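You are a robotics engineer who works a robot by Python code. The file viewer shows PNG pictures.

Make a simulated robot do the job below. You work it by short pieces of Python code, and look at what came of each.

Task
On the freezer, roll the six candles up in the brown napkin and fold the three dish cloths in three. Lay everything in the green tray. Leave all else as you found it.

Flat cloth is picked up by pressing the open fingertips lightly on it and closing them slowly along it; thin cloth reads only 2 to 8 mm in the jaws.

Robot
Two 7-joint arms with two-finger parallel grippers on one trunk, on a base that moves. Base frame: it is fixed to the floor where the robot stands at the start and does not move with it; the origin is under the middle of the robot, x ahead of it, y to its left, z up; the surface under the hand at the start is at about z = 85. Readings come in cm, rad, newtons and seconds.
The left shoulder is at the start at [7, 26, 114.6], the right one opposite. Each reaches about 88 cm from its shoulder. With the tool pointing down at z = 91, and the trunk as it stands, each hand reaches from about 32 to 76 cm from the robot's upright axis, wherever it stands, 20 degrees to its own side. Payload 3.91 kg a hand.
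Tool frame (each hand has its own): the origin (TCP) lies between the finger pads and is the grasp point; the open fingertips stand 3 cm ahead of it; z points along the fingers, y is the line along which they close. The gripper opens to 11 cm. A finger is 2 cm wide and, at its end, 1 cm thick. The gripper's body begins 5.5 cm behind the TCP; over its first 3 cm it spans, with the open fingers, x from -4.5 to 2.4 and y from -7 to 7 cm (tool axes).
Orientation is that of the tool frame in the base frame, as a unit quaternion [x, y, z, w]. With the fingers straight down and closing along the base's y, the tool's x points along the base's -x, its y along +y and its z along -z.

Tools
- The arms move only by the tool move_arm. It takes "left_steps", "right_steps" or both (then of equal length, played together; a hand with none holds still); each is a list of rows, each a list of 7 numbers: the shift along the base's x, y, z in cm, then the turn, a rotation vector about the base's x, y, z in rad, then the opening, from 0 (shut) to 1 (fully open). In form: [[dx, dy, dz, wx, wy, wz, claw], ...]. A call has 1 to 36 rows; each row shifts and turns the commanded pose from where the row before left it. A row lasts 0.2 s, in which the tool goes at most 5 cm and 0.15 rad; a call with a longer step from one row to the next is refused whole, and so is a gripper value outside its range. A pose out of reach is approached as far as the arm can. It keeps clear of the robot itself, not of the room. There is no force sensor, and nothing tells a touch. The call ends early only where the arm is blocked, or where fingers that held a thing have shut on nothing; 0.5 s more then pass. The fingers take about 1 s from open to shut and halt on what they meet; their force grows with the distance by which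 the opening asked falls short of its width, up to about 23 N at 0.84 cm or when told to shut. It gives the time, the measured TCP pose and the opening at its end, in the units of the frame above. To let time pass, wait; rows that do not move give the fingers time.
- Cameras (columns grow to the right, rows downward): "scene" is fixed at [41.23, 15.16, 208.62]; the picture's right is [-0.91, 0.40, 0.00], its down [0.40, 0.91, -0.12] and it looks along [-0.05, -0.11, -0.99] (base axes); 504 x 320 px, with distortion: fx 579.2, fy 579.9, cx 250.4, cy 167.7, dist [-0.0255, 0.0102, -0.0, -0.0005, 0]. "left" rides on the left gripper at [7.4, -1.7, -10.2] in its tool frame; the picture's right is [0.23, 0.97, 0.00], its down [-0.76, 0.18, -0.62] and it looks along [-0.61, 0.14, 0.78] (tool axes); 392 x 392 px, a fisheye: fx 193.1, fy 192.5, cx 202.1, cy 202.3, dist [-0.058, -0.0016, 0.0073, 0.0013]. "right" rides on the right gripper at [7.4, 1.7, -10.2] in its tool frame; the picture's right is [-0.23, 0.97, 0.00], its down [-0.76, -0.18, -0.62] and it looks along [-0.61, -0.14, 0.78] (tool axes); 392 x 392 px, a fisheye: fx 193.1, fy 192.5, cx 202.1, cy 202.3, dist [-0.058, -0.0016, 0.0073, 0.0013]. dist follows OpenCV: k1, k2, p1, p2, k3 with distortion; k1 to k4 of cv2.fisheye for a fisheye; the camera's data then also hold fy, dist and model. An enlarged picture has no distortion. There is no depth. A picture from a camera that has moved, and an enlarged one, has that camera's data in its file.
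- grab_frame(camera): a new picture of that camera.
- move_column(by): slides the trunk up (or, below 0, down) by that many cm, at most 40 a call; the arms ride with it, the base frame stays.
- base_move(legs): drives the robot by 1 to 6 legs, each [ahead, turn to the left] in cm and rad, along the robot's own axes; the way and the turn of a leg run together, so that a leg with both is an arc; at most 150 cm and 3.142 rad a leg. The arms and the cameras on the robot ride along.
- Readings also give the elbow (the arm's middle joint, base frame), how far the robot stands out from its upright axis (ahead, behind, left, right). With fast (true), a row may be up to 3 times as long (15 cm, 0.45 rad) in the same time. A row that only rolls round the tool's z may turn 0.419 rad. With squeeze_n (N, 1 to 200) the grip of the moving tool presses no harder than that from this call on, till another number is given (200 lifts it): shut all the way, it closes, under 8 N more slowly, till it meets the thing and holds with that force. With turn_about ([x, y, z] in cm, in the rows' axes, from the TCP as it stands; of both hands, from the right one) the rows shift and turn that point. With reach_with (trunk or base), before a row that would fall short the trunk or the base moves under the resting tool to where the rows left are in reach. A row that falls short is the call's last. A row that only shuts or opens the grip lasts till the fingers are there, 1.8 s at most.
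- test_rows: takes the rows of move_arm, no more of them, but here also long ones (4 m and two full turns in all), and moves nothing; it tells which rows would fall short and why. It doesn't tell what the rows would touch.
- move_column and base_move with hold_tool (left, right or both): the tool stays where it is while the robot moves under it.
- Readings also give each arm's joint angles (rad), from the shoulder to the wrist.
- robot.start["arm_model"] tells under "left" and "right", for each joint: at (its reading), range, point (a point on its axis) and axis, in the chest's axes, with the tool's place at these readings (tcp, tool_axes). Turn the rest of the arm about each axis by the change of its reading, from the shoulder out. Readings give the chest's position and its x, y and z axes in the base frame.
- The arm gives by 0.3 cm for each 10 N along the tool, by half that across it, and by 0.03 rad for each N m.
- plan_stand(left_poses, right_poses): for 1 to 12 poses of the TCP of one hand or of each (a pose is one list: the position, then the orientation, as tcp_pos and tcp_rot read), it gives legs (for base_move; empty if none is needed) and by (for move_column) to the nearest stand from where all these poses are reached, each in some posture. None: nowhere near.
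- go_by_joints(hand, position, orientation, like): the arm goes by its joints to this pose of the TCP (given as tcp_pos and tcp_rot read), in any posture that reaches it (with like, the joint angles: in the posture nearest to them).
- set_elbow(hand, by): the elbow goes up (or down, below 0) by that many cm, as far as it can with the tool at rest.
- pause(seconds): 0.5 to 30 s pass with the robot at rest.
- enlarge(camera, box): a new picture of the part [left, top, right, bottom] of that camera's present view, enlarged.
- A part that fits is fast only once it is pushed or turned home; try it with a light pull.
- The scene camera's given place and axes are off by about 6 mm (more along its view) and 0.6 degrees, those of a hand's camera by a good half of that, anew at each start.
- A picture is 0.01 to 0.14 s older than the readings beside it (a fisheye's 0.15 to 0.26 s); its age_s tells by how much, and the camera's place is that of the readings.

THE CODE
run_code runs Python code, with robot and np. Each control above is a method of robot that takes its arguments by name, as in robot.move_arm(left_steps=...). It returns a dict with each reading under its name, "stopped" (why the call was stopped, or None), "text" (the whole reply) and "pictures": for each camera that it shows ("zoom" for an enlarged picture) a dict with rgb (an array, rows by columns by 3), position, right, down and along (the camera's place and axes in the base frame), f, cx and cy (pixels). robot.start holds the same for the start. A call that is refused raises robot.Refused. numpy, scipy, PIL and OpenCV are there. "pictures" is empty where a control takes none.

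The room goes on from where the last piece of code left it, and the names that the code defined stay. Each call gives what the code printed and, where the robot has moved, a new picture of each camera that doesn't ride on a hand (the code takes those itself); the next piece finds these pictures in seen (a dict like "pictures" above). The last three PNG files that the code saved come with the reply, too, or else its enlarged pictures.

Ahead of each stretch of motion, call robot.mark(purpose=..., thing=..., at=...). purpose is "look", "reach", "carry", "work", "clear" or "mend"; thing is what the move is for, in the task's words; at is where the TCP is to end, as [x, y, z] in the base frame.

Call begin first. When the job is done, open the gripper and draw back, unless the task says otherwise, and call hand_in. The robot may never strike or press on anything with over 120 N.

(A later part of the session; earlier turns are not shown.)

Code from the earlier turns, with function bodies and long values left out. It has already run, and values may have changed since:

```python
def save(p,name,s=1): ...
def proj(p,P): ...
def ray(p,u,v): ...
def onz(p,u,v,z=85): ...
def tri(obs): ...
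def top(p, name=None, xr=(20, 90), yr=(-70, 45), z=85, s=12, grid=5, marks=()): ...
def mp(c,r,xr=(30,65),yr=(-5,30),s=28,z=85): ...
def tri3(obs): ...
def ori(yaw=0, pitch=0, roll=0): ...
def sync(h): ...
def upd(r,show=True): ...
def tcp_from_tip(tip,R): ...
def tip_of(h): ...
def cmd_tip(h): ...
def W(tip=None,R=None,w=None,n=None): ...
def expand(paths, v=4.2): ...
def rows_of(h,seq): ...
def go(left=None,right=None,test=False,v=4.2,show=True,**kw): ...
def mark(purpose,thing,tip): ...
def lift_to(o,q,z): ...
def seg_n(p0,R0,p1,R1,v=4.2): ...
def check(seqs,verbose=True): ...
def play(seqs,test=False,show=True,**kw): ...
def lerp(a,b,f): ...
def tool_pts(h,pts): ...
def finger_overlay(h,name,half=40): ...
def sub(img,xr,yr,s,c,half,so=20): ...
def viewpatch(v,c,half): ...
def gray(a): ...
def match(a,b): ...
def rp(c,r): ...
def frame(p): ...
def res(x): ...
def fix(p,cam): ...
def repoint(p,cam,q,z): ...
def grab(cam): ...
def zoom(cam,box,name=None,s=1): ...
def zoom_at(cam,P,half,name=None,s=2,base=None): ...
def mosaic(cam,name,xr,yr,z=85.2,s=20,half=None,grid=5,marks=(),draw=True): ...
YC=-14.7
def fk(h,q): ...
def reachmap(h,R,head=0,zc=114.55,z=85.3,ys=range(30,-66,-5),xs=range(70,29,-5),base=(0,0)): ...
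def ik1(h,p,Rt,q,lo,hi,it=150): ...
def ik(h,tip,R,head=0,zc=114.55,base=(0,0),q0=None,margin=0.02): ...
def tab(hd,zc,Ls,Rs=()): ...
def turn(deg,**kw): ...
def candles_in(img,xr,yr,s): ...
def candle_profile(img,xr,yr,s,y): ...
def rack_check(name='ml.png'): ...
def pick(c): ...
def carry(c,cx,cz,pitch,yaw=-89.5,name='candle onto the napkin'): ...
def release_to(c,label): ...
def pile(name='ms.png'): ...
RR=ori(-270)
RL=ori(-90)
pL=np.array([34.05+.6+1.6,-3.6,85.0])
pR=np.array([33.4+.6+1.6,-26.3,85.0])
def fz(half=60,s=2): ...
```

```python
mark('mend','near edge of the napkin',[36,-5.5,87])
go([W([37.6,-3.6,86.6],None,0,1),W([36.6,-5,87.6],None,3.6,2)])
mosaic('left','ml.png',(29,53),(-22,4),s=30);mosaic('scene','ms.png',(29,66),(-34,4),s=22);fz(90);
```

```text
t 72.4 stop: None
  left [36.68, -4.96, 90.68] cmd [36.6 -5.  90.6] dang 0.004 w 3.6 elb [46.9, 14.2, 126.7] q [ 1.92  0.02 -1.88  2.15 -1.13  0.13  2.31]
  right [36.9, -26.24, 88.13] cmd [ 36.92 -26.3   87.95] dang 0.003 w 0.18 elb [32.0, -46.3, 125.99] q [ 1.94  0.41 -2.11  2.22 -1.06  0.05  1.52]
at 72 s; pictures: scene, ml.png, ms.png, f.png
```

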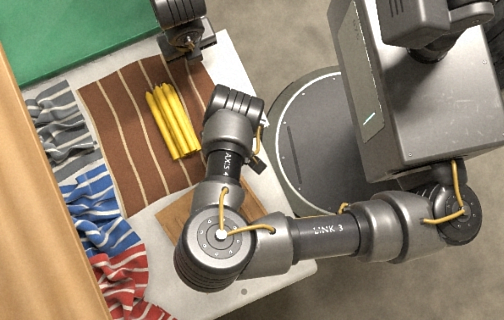

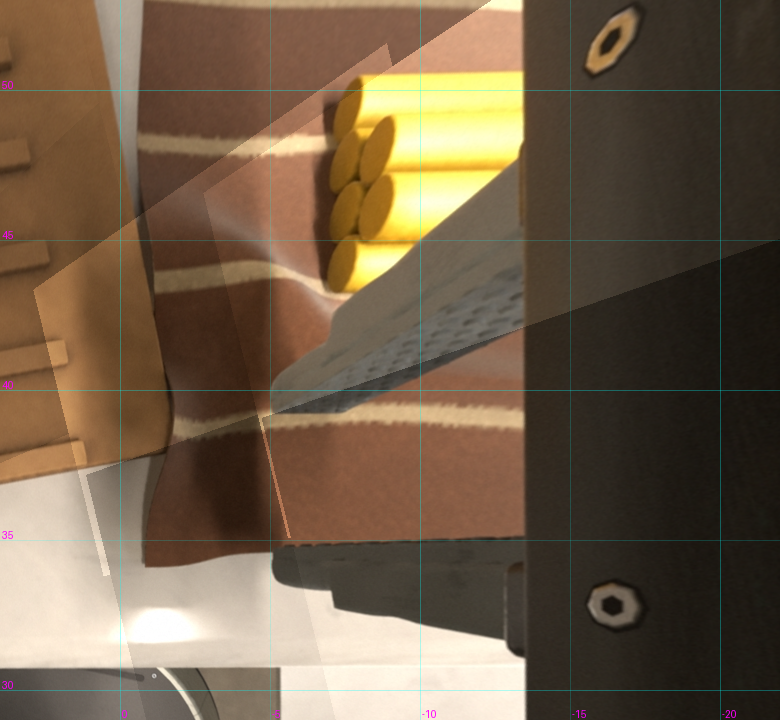

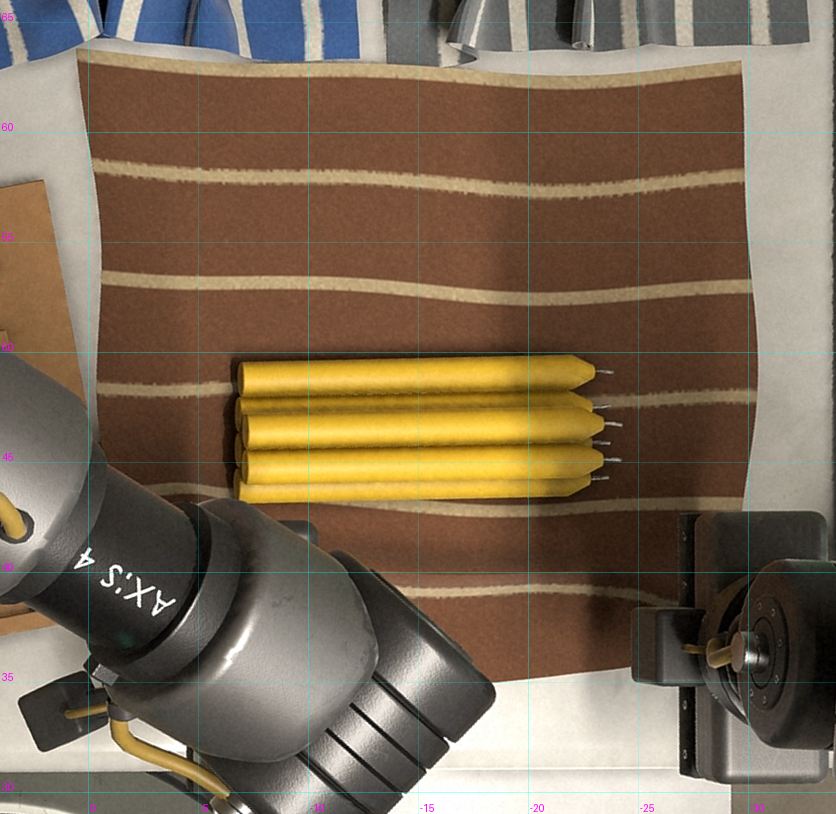

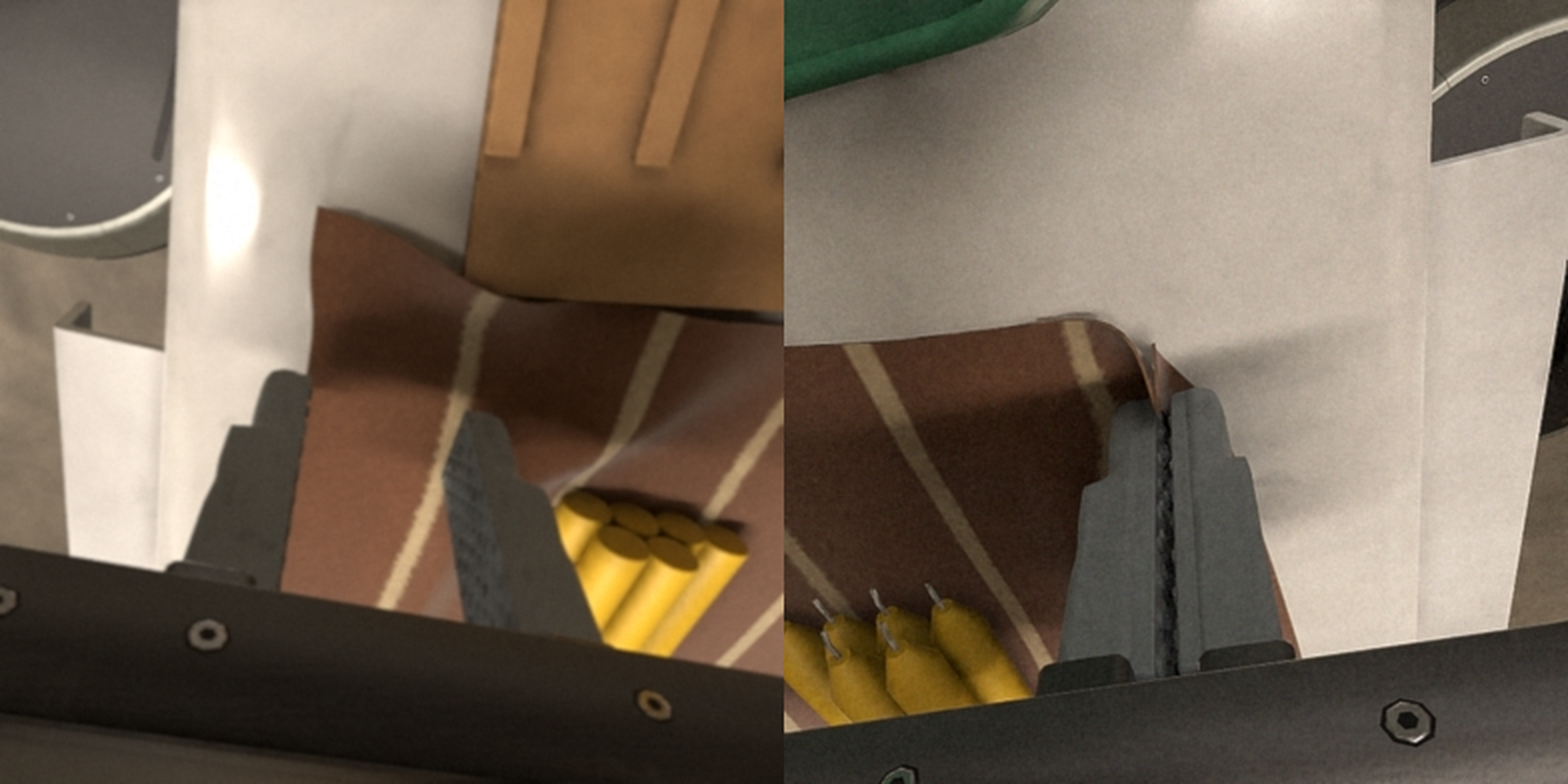

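```python
pL=np.array([34.65+.55+1.8,-5.8,85.0])
go([W([pL[0],pL[1],85.8],None,None,1),W([pL[0],pL[1],84.96],None,None,1)],show=False)
a=zoom_at('left',tool_pts('left',[0,0,2.5]),70,'z1.png',2);print(tip_of('left'))
go([W([pL[0]+.9,pL[1],84.96],None,0,7),W(None,None,0,1)])
fz(70);
```

```text
[37.029988   -5.79848653 85.160012  ]
t 75.3 stop: None
  left [37.96, -5.85, 88.17] cmd [37.9  -5.8  87.96] dang 0.004 w 0.18 elb [47.5, 13.6, 124.4] q [ 1.86  0.   -1.92  2.07 -1.13  0.09  2.24]
  right [36.89, -26.23, 88.13] cmd [ 36.92 -26.3   87.95] dang 0.003 w 0.18 elb [32.0, -46.3, 125.99] q [ 1.94  0.41 -2.11  2.22 -1.06  0.05  1.52]
at 75 s; pictures: scene, z1.png, f.png
```

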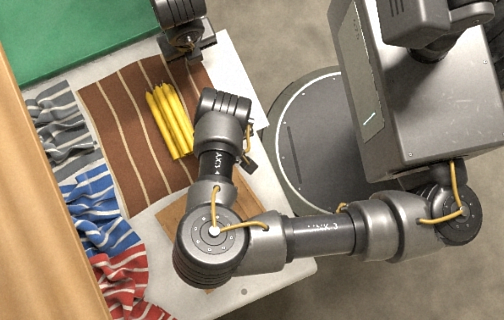

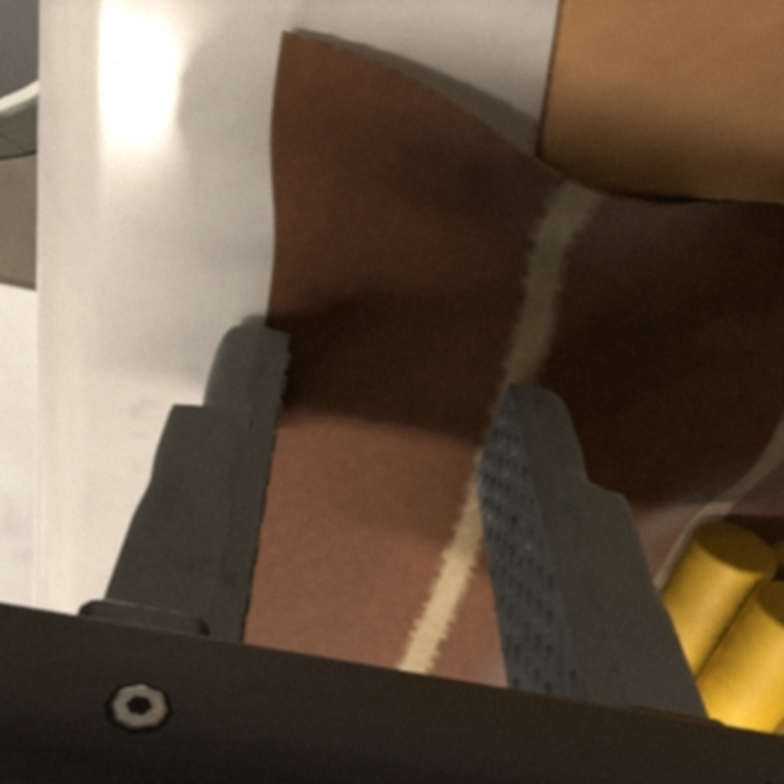

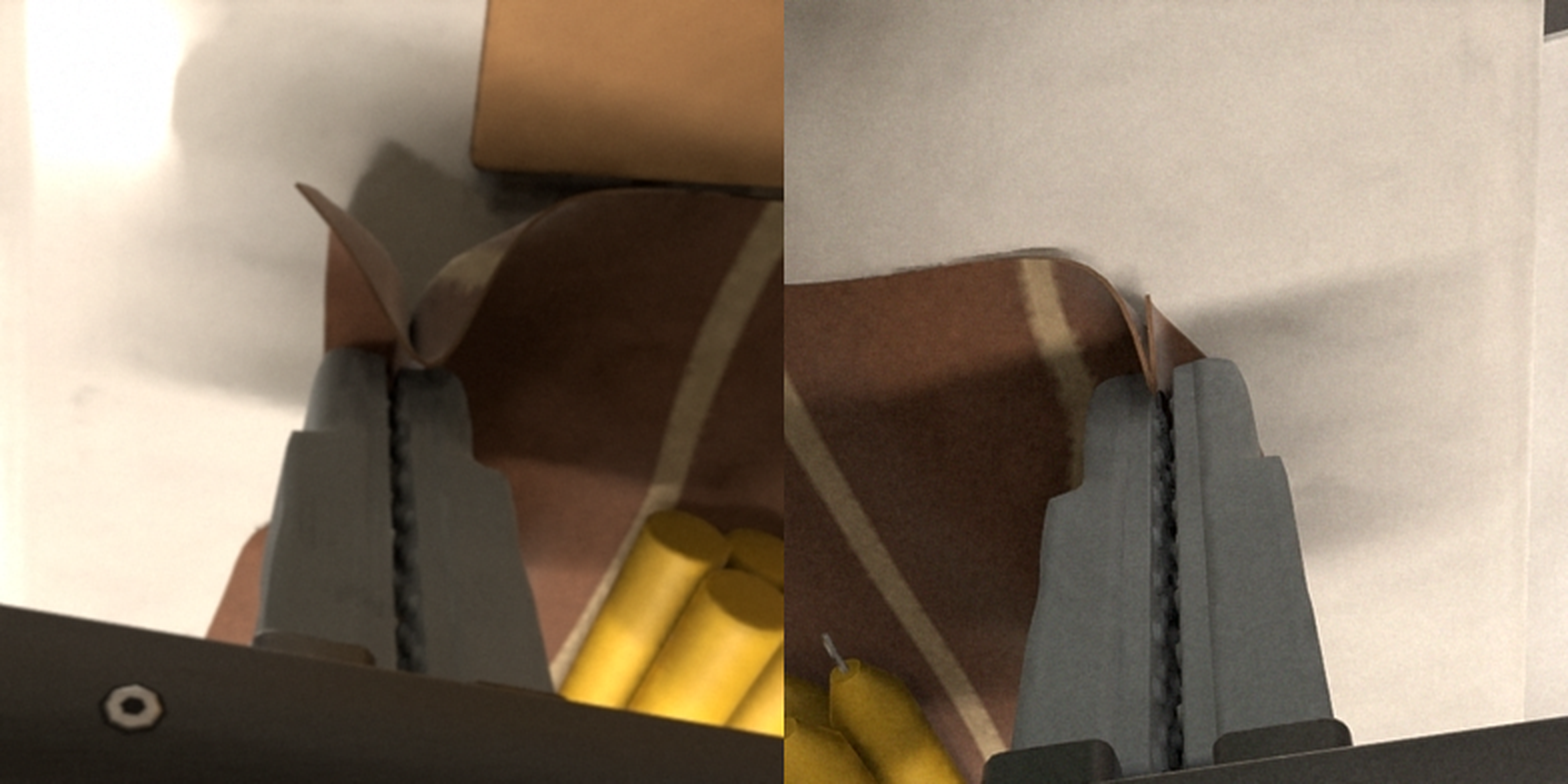

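```python
def invol(l,th,cs,r=0.85,sg=1):
    # cs: [(centre x,z, angle up to which the cloth wraps it)], sg=+1: flap comes from -x and goes over to +x
    t=np.radians(th);used=0;prev=None
    for cx,cz,lim in cs:
        if prev is not None: used+=np.hypot(cx-prev[0],cz-prev[1])
        prev=(cx,cz)
        if th<=lim: break
    rem=l-r*t-used
    return np.array([cx-sg*r*np.sin(t)-sg*rem*np.cos(t),cz-r*np.cos(t)+rem*np.sin(t)])
csL=[(43.95,86.0,120),(44.75,87.4,180),(46.35,87.4,210)];csR=[(44.2,86.0,120),(45.0,87.4,180),(46.6,87.4,210)]
wl=[];wr=[]
for th,pt in zip([10,25,42,60,78,96,114,132,148,160],[0,0,3,8,13,19,25,31,36,40]):
    a=invol(5.5,th,csL);b=invol(6.8,th,csR)
    if th>140: a[1]=max(a[1],89.0);b[1]=max(b[1],89.0)
    wl.append(W([a[0],-5.7,a[1]],ori(-90,pt),0,1));wr.append(W([b[0],-26.3,b[1]],ori(-270,pt),0,1));print(a.round(1),b.round(1))
mark('work','roll the napkin over the candles',wl[-1]['tip'])
go(wl,wr)
def hands(half=110,s=2,name='f.png'):
    a=zoom_at('left',tool_pts('left',[0,0,2.5]),half);b=zoom_at('right',tool_pts('right',[0,0,2.5]),half)
    save(np.hstack([a['rgb'],b['rgb']]),name,s);return a,b
hands();mosaic('scene','ms.png',(29,66),(-34,4),s=22);
```

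```text
[38.5 86.1] [37.5 86.3]
[38.9 87.4] [38.  87.9]
[39.8 88.6] [39.  89.5]
[40.9 89.6] [40.5 90.7]
[42.2 90.1] [42.2 91.3]
[43.5 90.1] [43.9 91.4]
[44.7 89.8] [45.5 91. ]
[45.4 89.4] [46.5 90.4]
[45.7 89. ] [47.1 89.7]
[45.9 89. ] [47.4 89.2]
10 rows: right hand would fall short: row 9, 10 (row 9: joint 3, 5 at its end (1 is at the shoulder); short by 0.5 cm and 0.035 rad; the last pose is in reach with the trunk moved by 20.0 cm; with reach_with the robot looks for a place from which the rows are in reach)
Traceback (most recent call last):
  File "code38", line 18, in <module>
    go(wl,wr)
    ~~^^^^^^^
  File "code9", line 50, in go
    return play(expand(paths,v),test,show,**kw)
  File "code10", line 18, in play
    if not check(seqs,False): raise RuntimeError('out of reach, not run')
                              ^^^^^^^^^^^^^^^^^^^^^^^^^^^^^^^^^^^^^^^^^^^
RuntimeError: out of reach, not run
at 75 s; pictures: scene
```

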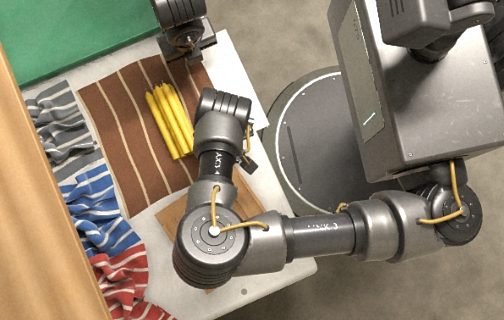

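```python
pts=[0,0,3,7,11,15,19,23,27,30]
for w,pt in zip(wl,pts): w['R']=ori(-90,pt)
for w,pt in zip(wr,pts): w['R']=ori(-270,pt)
go(wl,wr)
def hands(half=110,s=2,name='f.png'):
    a=zoom_at('left',tool_pts('left',[0,0,2.5]),half);b=zoom_at('right',tool_pts('right',[0,0,2.5]),half)
    save(np.hstack([a['rgb'],b['rgb']]),name,s);return a,b
hands();mosaic('scene','ms.png',(29,66),(-34,4),s=22);
```

```text
t 77.9 stop: None
  left [47.42, -5.73, 91.64] cmd [47.38 -5.7  91.6 ] dang 0.007 w 0.18 elb [48.3, 15.6, 123.3] q [ 1.84  0.06 -2.05  1.41 -1.15  0.86  1.57]
  right [48.83, -26.2, 91.85] cmd [ 48.85 -26.3   91.76] dang 0.004 w 0.18 elb [37.8, -30.5, 124.7] q [ 1.91 -0.06 -2.47  1.15 -1.29  1.08  0.72]
at 78 s; pictures: scene, f.png, ms.png
```

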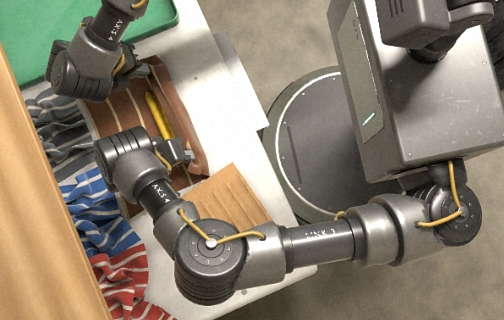

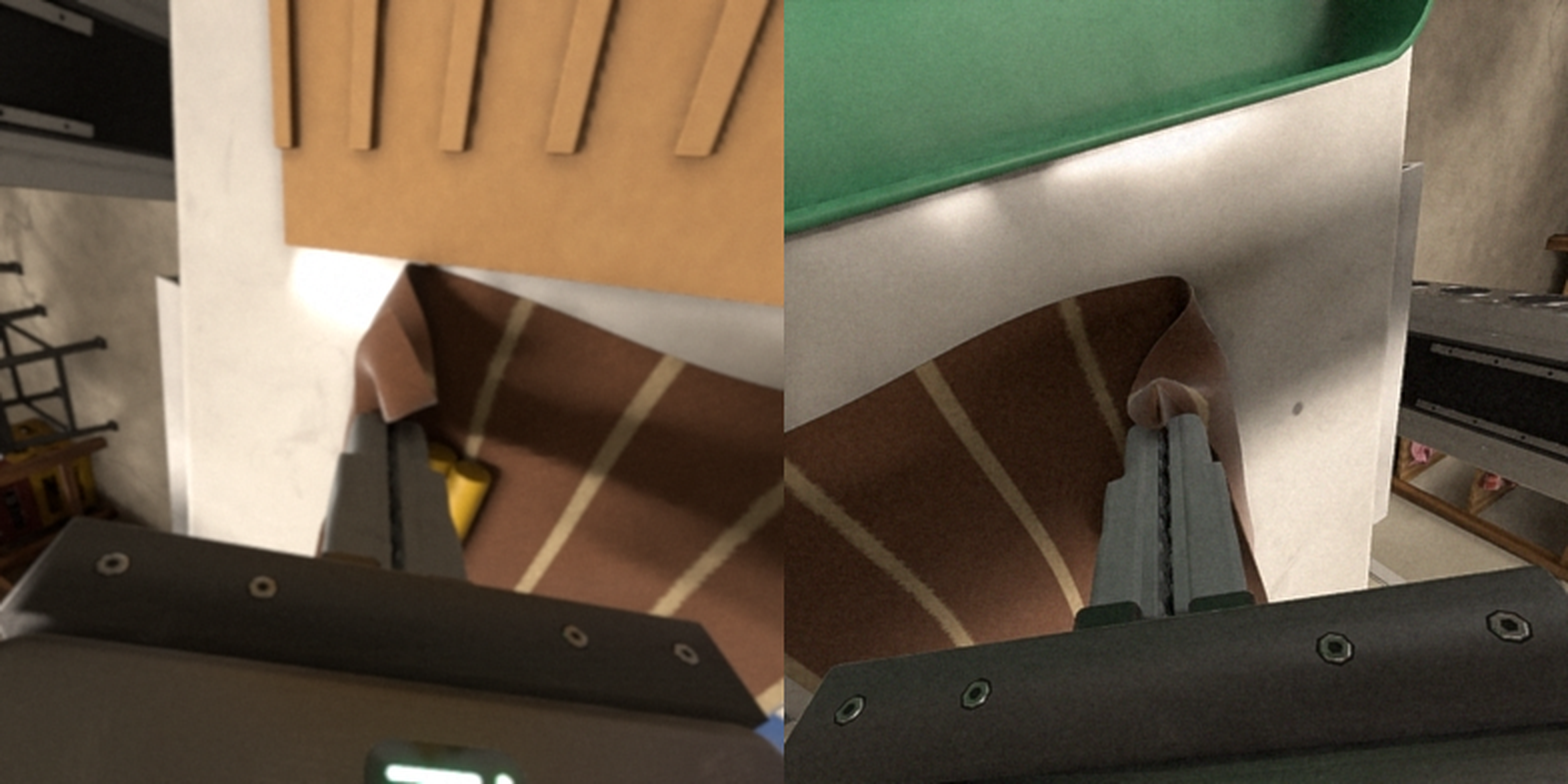

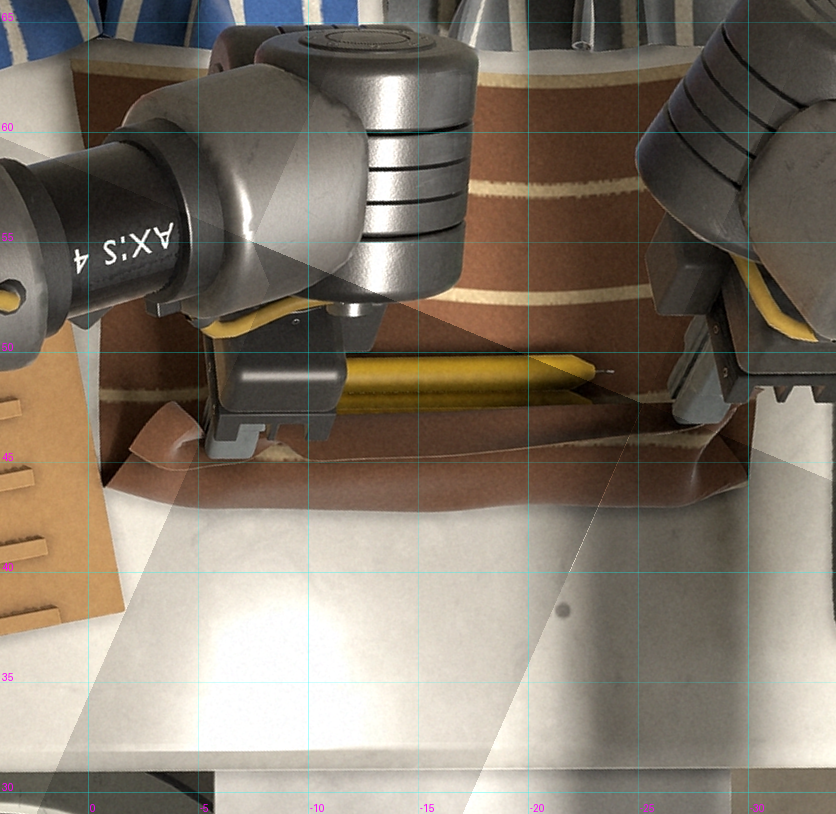

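```python
mark('work','roll the napkin over the candles',[52,-5.2,88])
wl=[W([46.6,-5.5,89.2],ori(-90,28),1.3,1),W([47.5,-5.3,89.2],ori(-90,24),2.4,1),W([48.8,-5.2,88.9],ori(-90,18),3.0,1),W([50.2,-5.2,88.3],ori(-90,12),3.2,1),W([51.3,-5.2,87.5],ori(-90,6),3.2,1),W([52.3,-5.2,87.0],ori(-90,0),3.2,1),W([53.8,-5,88],None,3.4,1)]
wr=[W([47.9,-26.3,89.3],ori(-270,28),1.3,1),W([48.7,-26.3,89.2],ori(-270,24),2.4,1),W([49.8,-26.3,88.8],ori(-270,18),3.0,1),W([50.9,-26.3,88.1],ori(-270,12),3.2,1),W([51.9,-26.3,87.3],ori(-270,6),3.2,1),W([52.8,-26.3,86.8],ori(-270,0),3.2,1),W([54.2,-26.3,88],None,3.4,1)]
go(wl,wr)
hands();mosaic('scene','ms.png',(29,66),(-34,4),s=22);
```

```text
t 80.5 stop: None
  left [53.84, -5.05, 91.05] cmd [53.8 -5.  91. ] dang 0.005 w 3.42 elb [47.7, 16.8, 126.3] q [ 1.92  0.08 -2.07  1.58 -1.09  0.35  1.7 ]
  right [54.23, -26.23, 91.1] cmd [ 54.2 -26.3  91. ] dang 0.004 w 3.46 elb [35.5, -39.1, 126.1] q [ 1.93  0.19 -2.17  1.47 -1.09  0.4   1.06]
at 81 s; pictures: scene, f.png, ms.png
```

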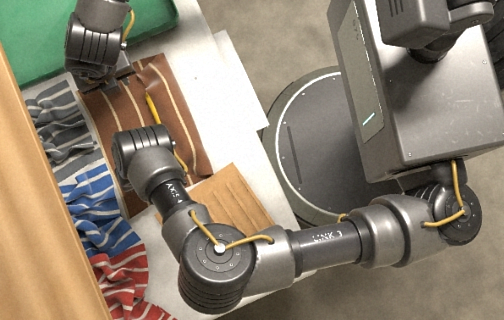

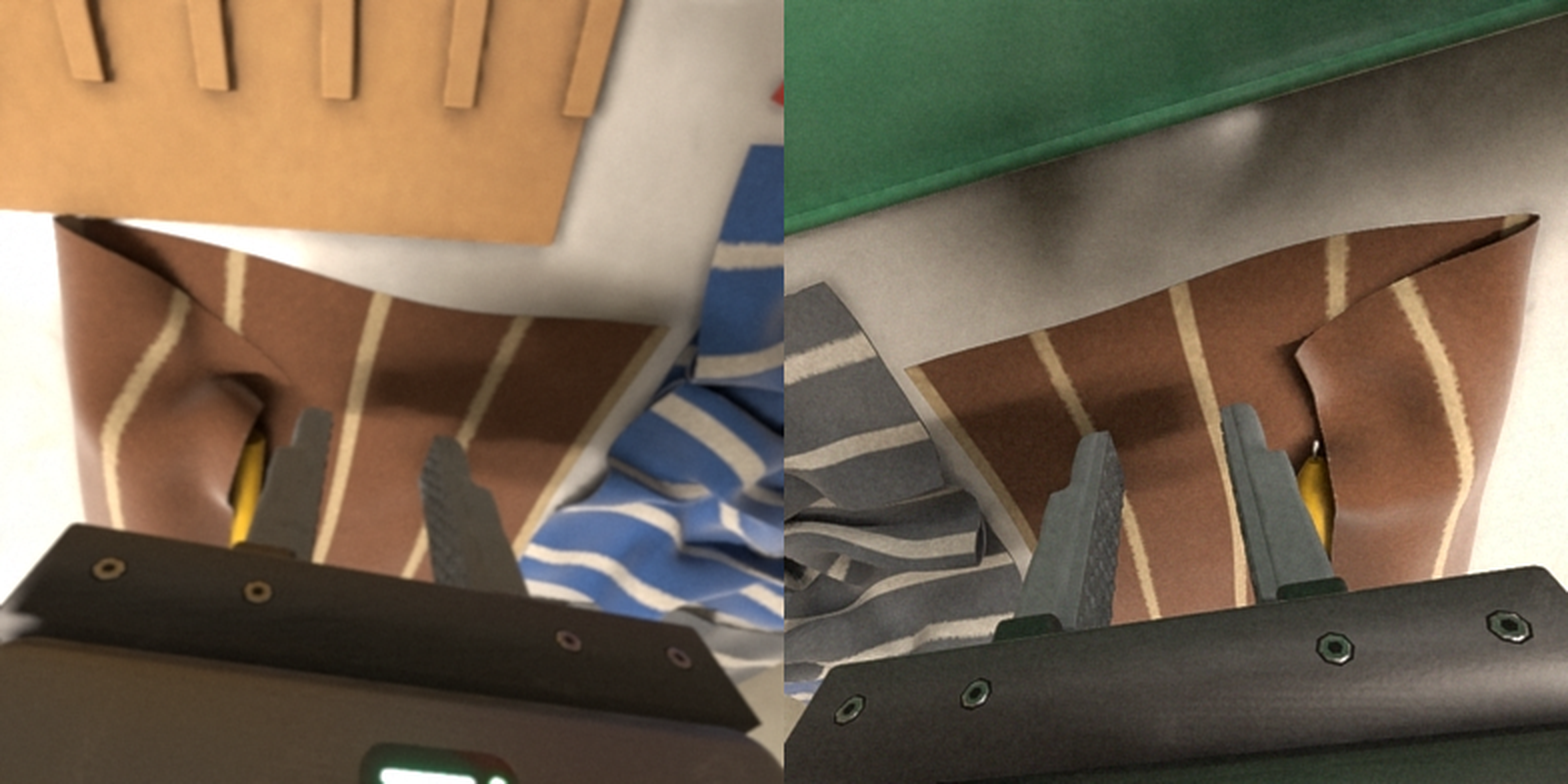

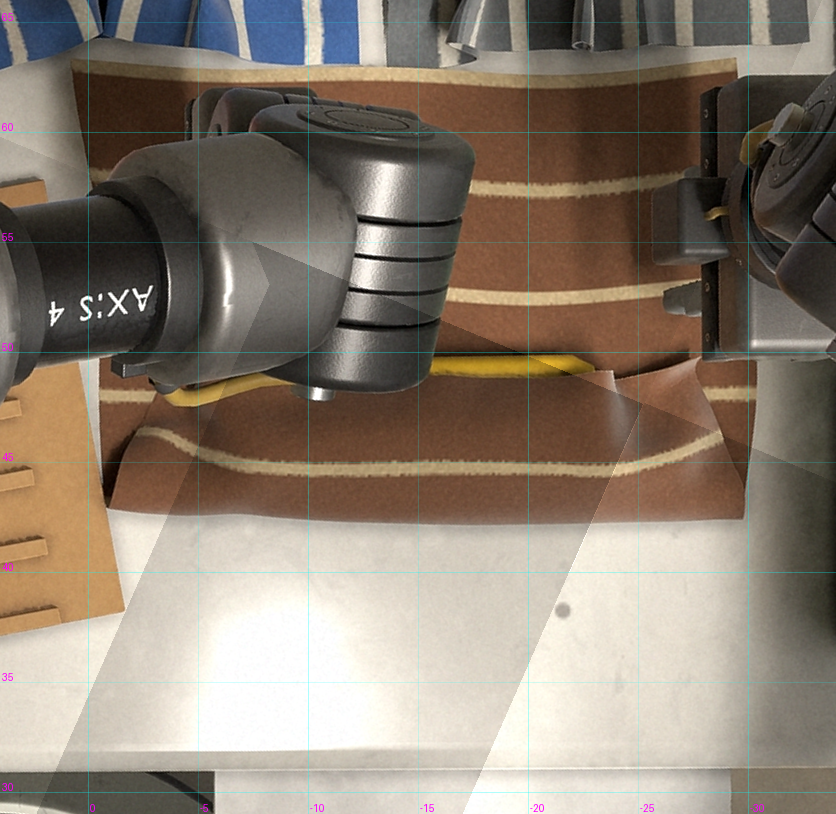

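```python
pL=np.array([63.0-.75-1.7,-4.3,85.0]);pR=np.array([62.85-.65-1.7,-26.0,85.0])
mark('reach','far edge of the napkin',pL)
go([W(pL+[-1,0,3.2],RL,3.4),W(pL+[0,0,1.8],None,None,1)],[W(pR+[-1,0,3.2],RR,3.4),W(pR+[0,0,1.8],None,None,1)])
mosaic('left','ml.png',(44,80),(-16,8),s=24);mosaic('right','mr.png',(44,80),(-38,-14),s=24);
```

```text
t 81.8 stop: None
  left [60.54, -4.27, 89.87] cmd [60.55 -4.3  89.8 ] dang 0.007 w 3.42 elb [48.0, 15.2, 124.3] q [ 1.88  0.04 -2.17  1.29 -1.08  0.46  1.48]
  right [60.47, -25.87, 89.88] cmd [ 60.5 -26.   89.8] dang 0.004 w 3.46 elb [37.8, -33.6, 122.9] q [ 1.84  0.04 -2.24  1.07 -1.1   0.54  0.86]
at 82 s; pictures: scene, ml.png, mr.png
```

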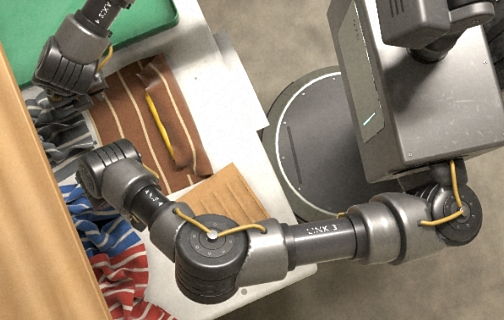

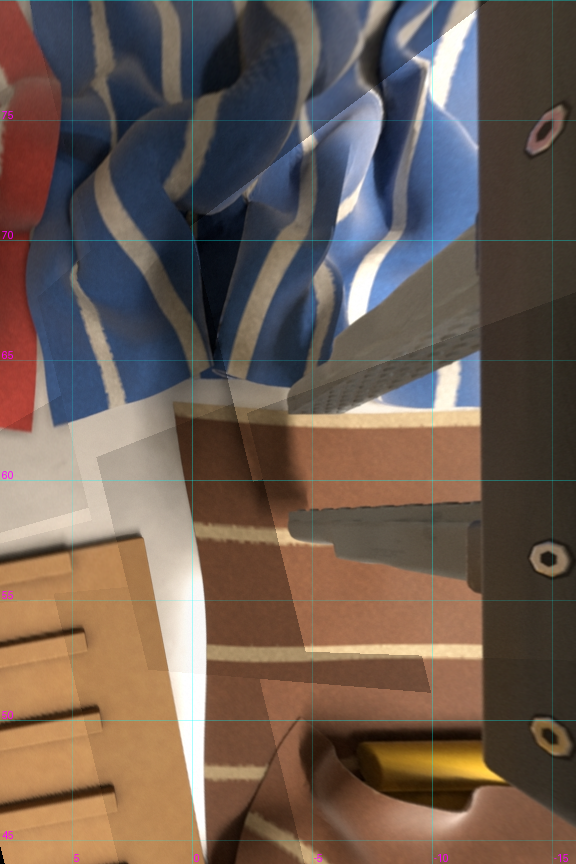

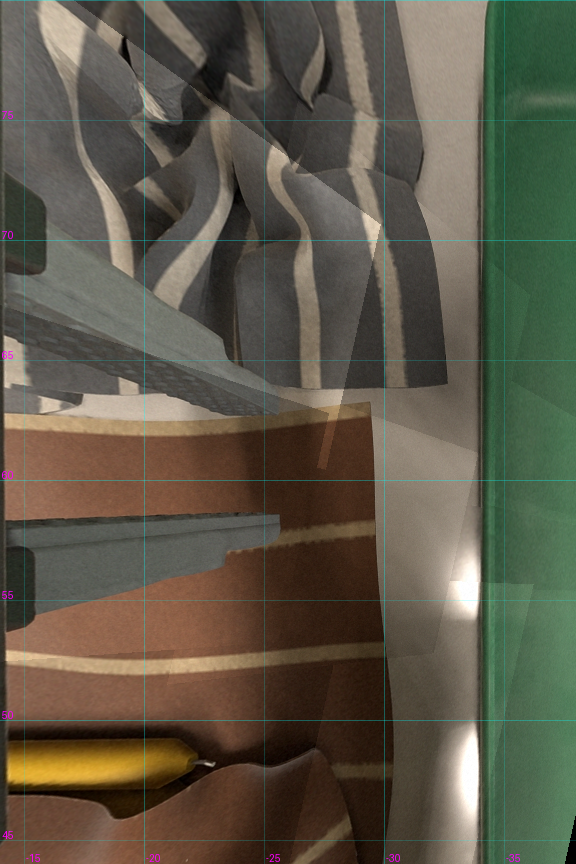

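```python
def pinch(pL=None,pR=None,dL=(0,0),dR=(0,0),zL=84.96,zR=84.94,n=6,**kw):
    l=r_=None
    if pL is not None: l=[W([pL[0],pL[1],zL+.7],None,None,1),W([pL[0],pL[1],zL],None,None,1),W(None,None,None,1),W([pL[0]+dL[0],pL[1]+dL[1],zL],None,0,n),W(None,None,0,1)]
    if pR is not None: r_=[W([pR[0],pR[1],zR+.7],None,None,1),W([pR[0],pR[1],zR],None,None,1),W(None,None,None,1),W([pR[0]+dR[0],pR[1]+dR[1],zR],None,0,n),W(None,None,0,1)]
    return go(l,r_,**kw)
pinch(pL,pR,(-1.0,0),(-1.0,0));fz(70);
```

```text
t 83.8 stop: None
  left [59.55, -4.43, 88.2] cmd [59.55 -4.3  87.96] dang 0.007 w 0.76 elb [48.31, 15.4, 123.4] q [ 1.85  0.05 -2.15  1.33 -1.07  0.4   1.51]
  right [59.49, -25.84, 88.14] cmd [ 59.5  -26.    87.94] dang 0.007 w 0.83 elb [37.8, -34.9, 122.1] q [ 1.82  0.07 -2.21  1.13 -1.09  0.48  0.88]
at 84 s; pictures: scene, f.png
```

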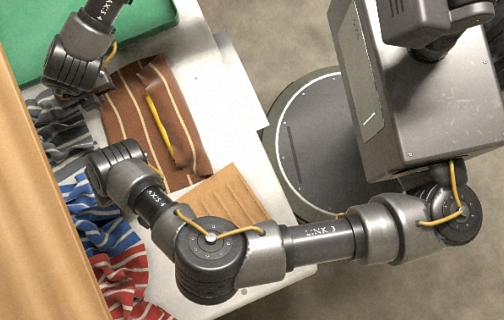

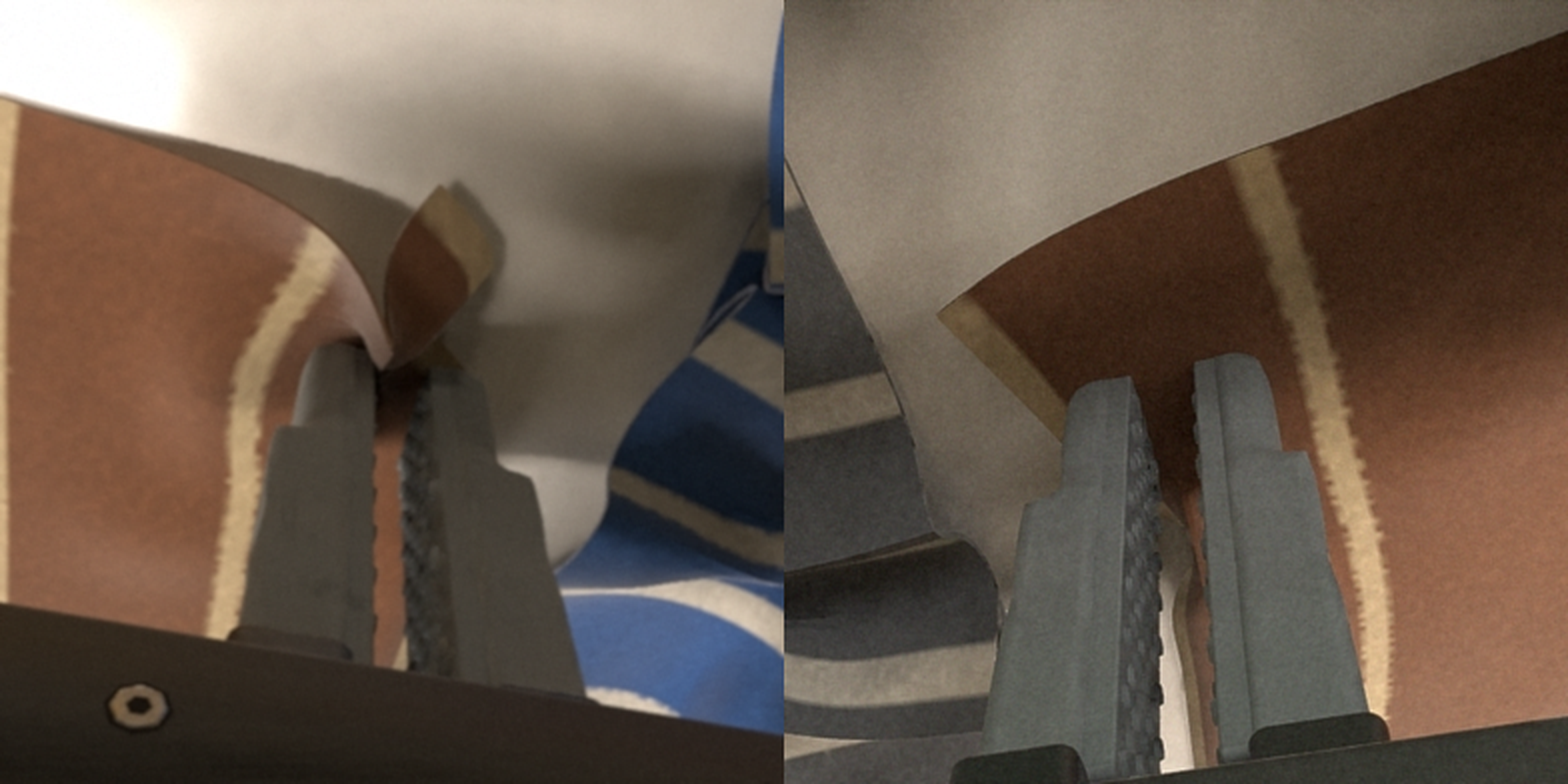

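```python
go([W(None,None,0,2)],[W(None,None,0,2)]);fz(70);mosaic('scene','ms.png',(29,66),(-34,4),s=22);
```

```text
t 84.3 stop: None
  left [59.54, -4.43, 88.2] cmd [59.55 -4.3  87.96] dang 0.008 w 0.76 elb [48.31, 15.4, 123.4] q [ 1.85  0.05 -2.15  1.33 -1.07  0.4   1.51]
  right [59.47, -25.87, 88.14] cmd [ 59.5  -26.    87.94] dang 0.007 w 0.83 elb [37.8, -34.9, 122.1] q [ 1.82  0.07 -2.21  1.13 -1.09  0.48  0.88]
at 84 s; pictures: scene, f.png, ms.png
```

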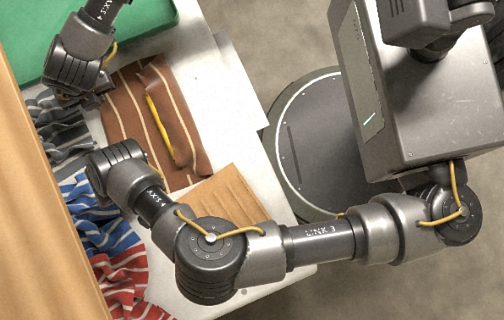

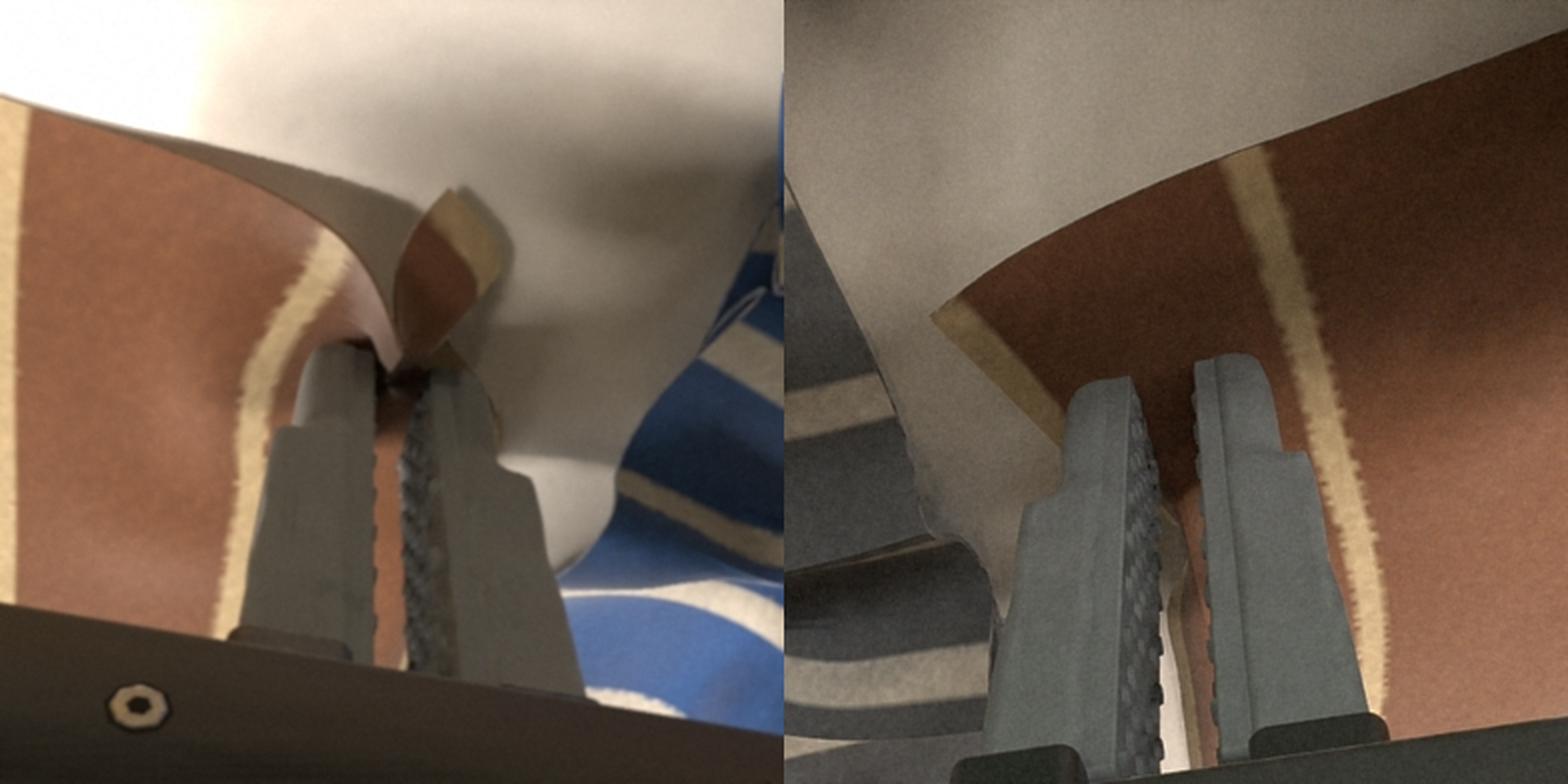

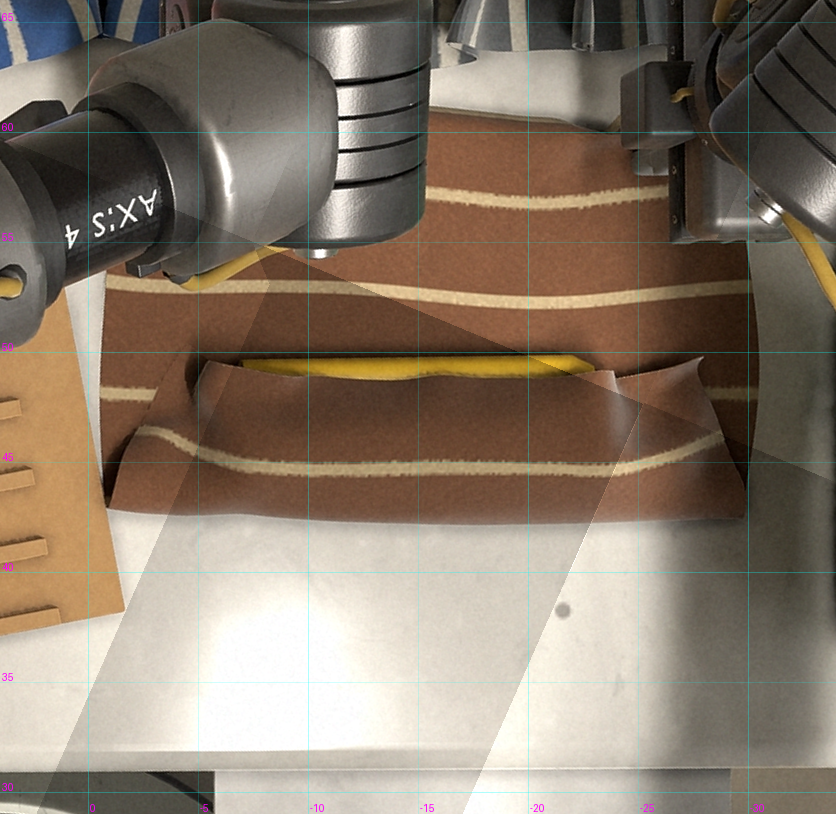

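```python
tl,tr=cmd_tip('left'),cmd_tip('right')
mark('work','roll the napkin round the candles',[43,-4.3,88])
go([W(tl+[0,0,.2],None,0,2),W(tl+[-.3,0,.8],None,0,1),W(tl+[-.7,0,2.2],None,0,1)],[W(tr+[0,0,.2],None,0,2),W(tr+[-.3,0,.8],None,0,1),W(tr+[-.7,0,2.2],None,0,1)]);fz(80);
```

```text
t 85.8 stop: stopped in row 4 (right hand): the held thing left the tool; the commanded pose is now the measured one
  left [58.89, -4.3, 90.06] cmd [58.85 -4.3  90.16] dang 0.006 w 0.18 elb [47.9, 15.8, 125.1] q [ 1.9   0.06 -2.15  1.38 -1.07  0.42  1.54]
  right [58.87, -25.94, 90.05] cmd [ 58.8  -26.    90.14] dang 0.006 w 0.04 elb [37.2, -35.6, 123.6] q [ 1.86  0.09 -2.19  1.19 -1.12  0.48  0.9 ]
STOPPED time: 85.8
left_tcp_pos: [58.89, -4.3, 90.06]
left_tcp_rot: [0.709, 0.705, -0.001, -0.001]
left_grip_width: 0.18
left_joint angles: [1.895, 0.056, -2.154, 1.382, -1.07, 0.421, 1.545]
left_elbow: [47.9, 15.8, 125.1]
right_tcp_pos: [58.87, -25.94, 90.05]
right_tcp_rot: [0.709, -0.705, -0.001, 0.0]
right_grip_width: 0.04
right_joint angles: [1.857, 0.093, -2.187, 1.187, -1.115, 0.48, 0.901]
right_elbow: [37.2, -35.6, 123.6]
left joints allow a turn about the tool's z of: [4.712, -1.571]
right joints allow a turn about the tool's z of: [2.269, -4.189]
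trunk travel left (down, up): [-65.6, 28.4]
robot x, y, heading: [-0.03, 0.15, -0.21]
stands out: [69.0, 28.0, 33.0, 35.0]
chest position: [0.11, -0.02, 114.61]
chest axes: [[0.9778, -0.2097, -0.001], [0.2097, 0.9778, -0.0001], [0.001, -0.0001, 1.0]]
stopped in row 4 (right hand): the held thing left the tool; the commanded pose is now the measured one
Traceback (most recent call last):
  File "code44", line 4, in <module>
    go([W(tl+[0,0,.2],None,0,2),W(tl+[-.3,0,.8],None,0,1),W(tl+[-.7,0,2.2],None,0,1)],[W(tr+[0,0,.2],None,0,2),W(tr+[-.3,0,.8],None,0,1),W(tr+[-.7,0,2.2],None,0,1)]);fz(80);
    ~~^^^^^^^^^^^^^^^^^^^^^^^^^^^^^^^^^^^^^^^^^^^^^^^^^^^^^^^^^^^^^^^^^^^^^^^^^^^^^^^^^^^^^^^^^^^^^^^^^^^^^^^^^^^^^^^^^^^^^^^^^^^^^^^^^^^^^^^^^^^^^^^^^^^^^^^^^^^^^^^
  File "code9", line 50, in go
    return play(expand(paths,v),test,show,**kw)
  File "code10", line 28, in play
    raise RuntimeError('stopped')
RuntimeError: stopped
at 86 s; pictures: scene
```

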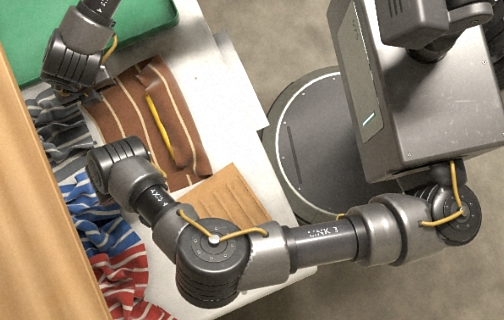

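```python
fz(80);mosaic('right','mr.png',(48,68),(-36,-16),s=36);mosaic('scene','ms.png',(29,66),(-34,4),s=22);
```

```text
at 86 s; pictures: f.png, mr.png, ms.png
```

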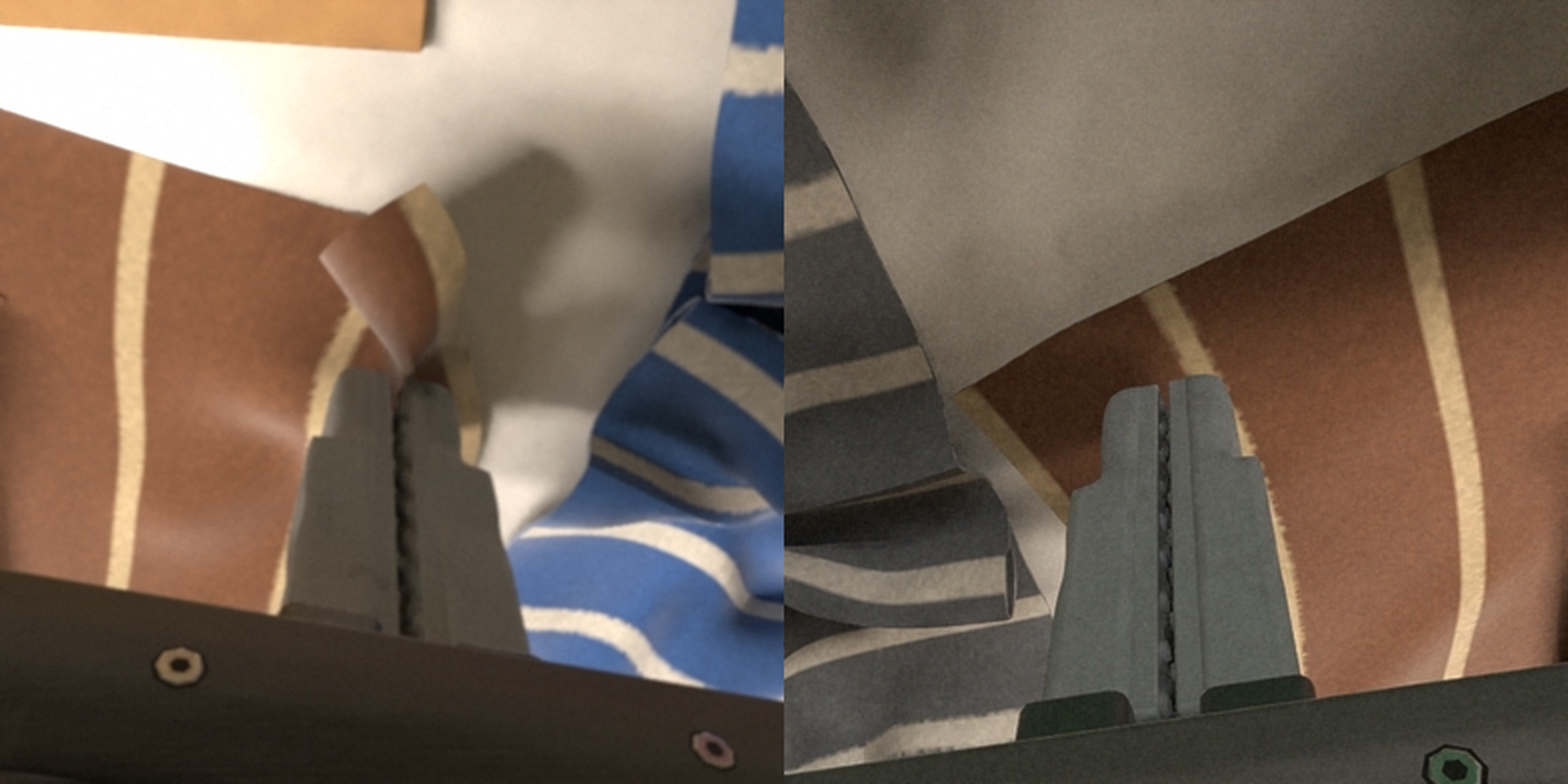

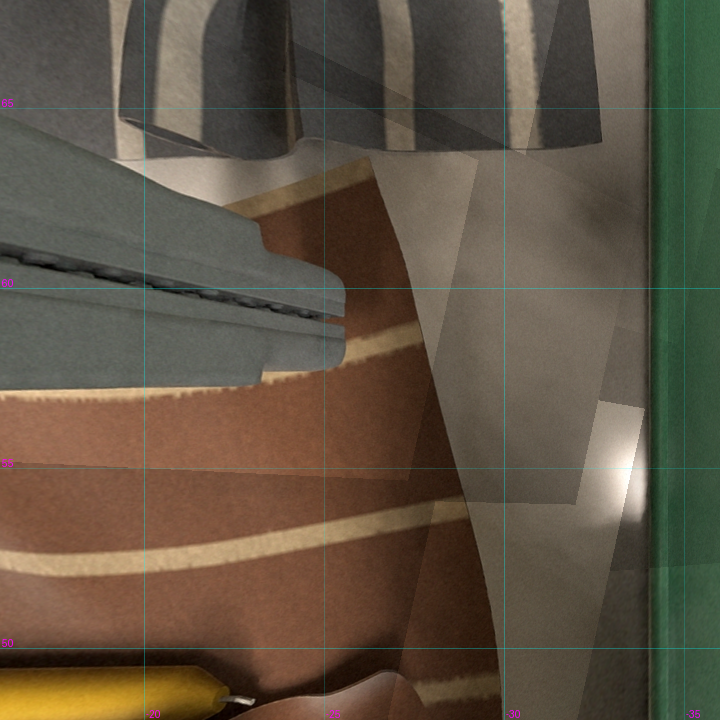

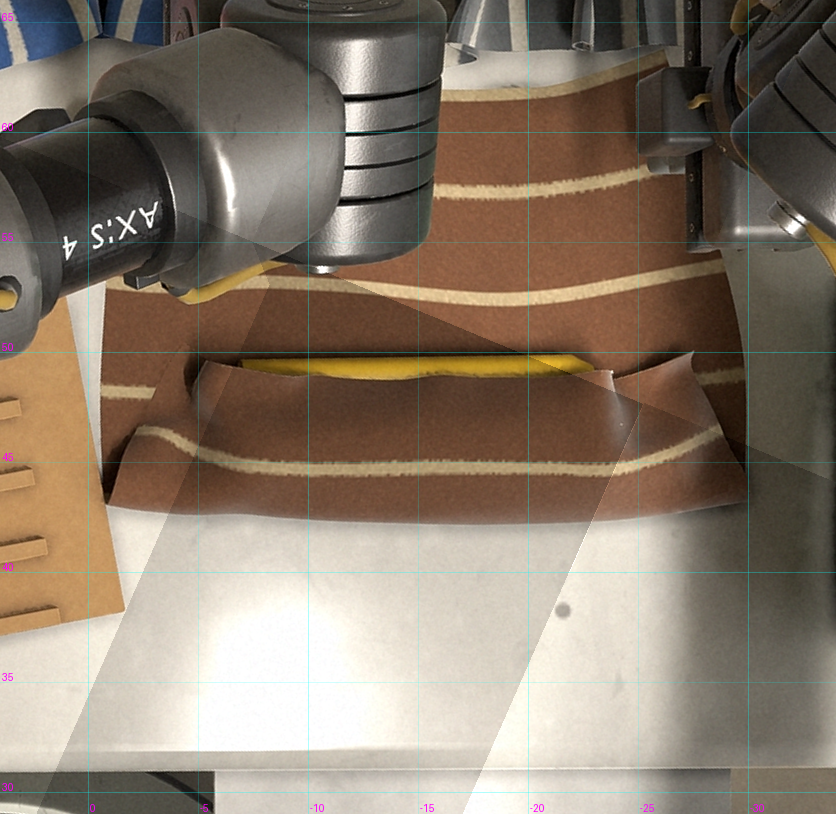

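```python
pR=np.array([59.75,-23.85,85]);mark('mend','far edge of the napkin',pR)
go(None,[W(pR+[0,0,2],ori(-258),4.6,3)],show=False)
pinch(None,pR,dR=(-1.0,-.2),zR=85.0,n=9);fz(80);
```

```text
t 89.5 stop: None
  left [58.82, -4.29, 90.1] cmd [58.89 -4.3  90.06] dang 0.000 w 0.18 elb [47.9, 15.8, 125.1] q [ 1.9   0.06 -2.15  1.38 -1.07  0.42  1.54]
  right [58.71, -23.96, 88.13] cmd [ 58.75 -24.05  88.  ] dang 0.006 w 0.22 elb [37.8, -34.3, 122.6] q [ 1.83  0.06 -2.21  1.19 -1.07  0.46  0.75]
at 90 s; pictures: scene, f.png
```

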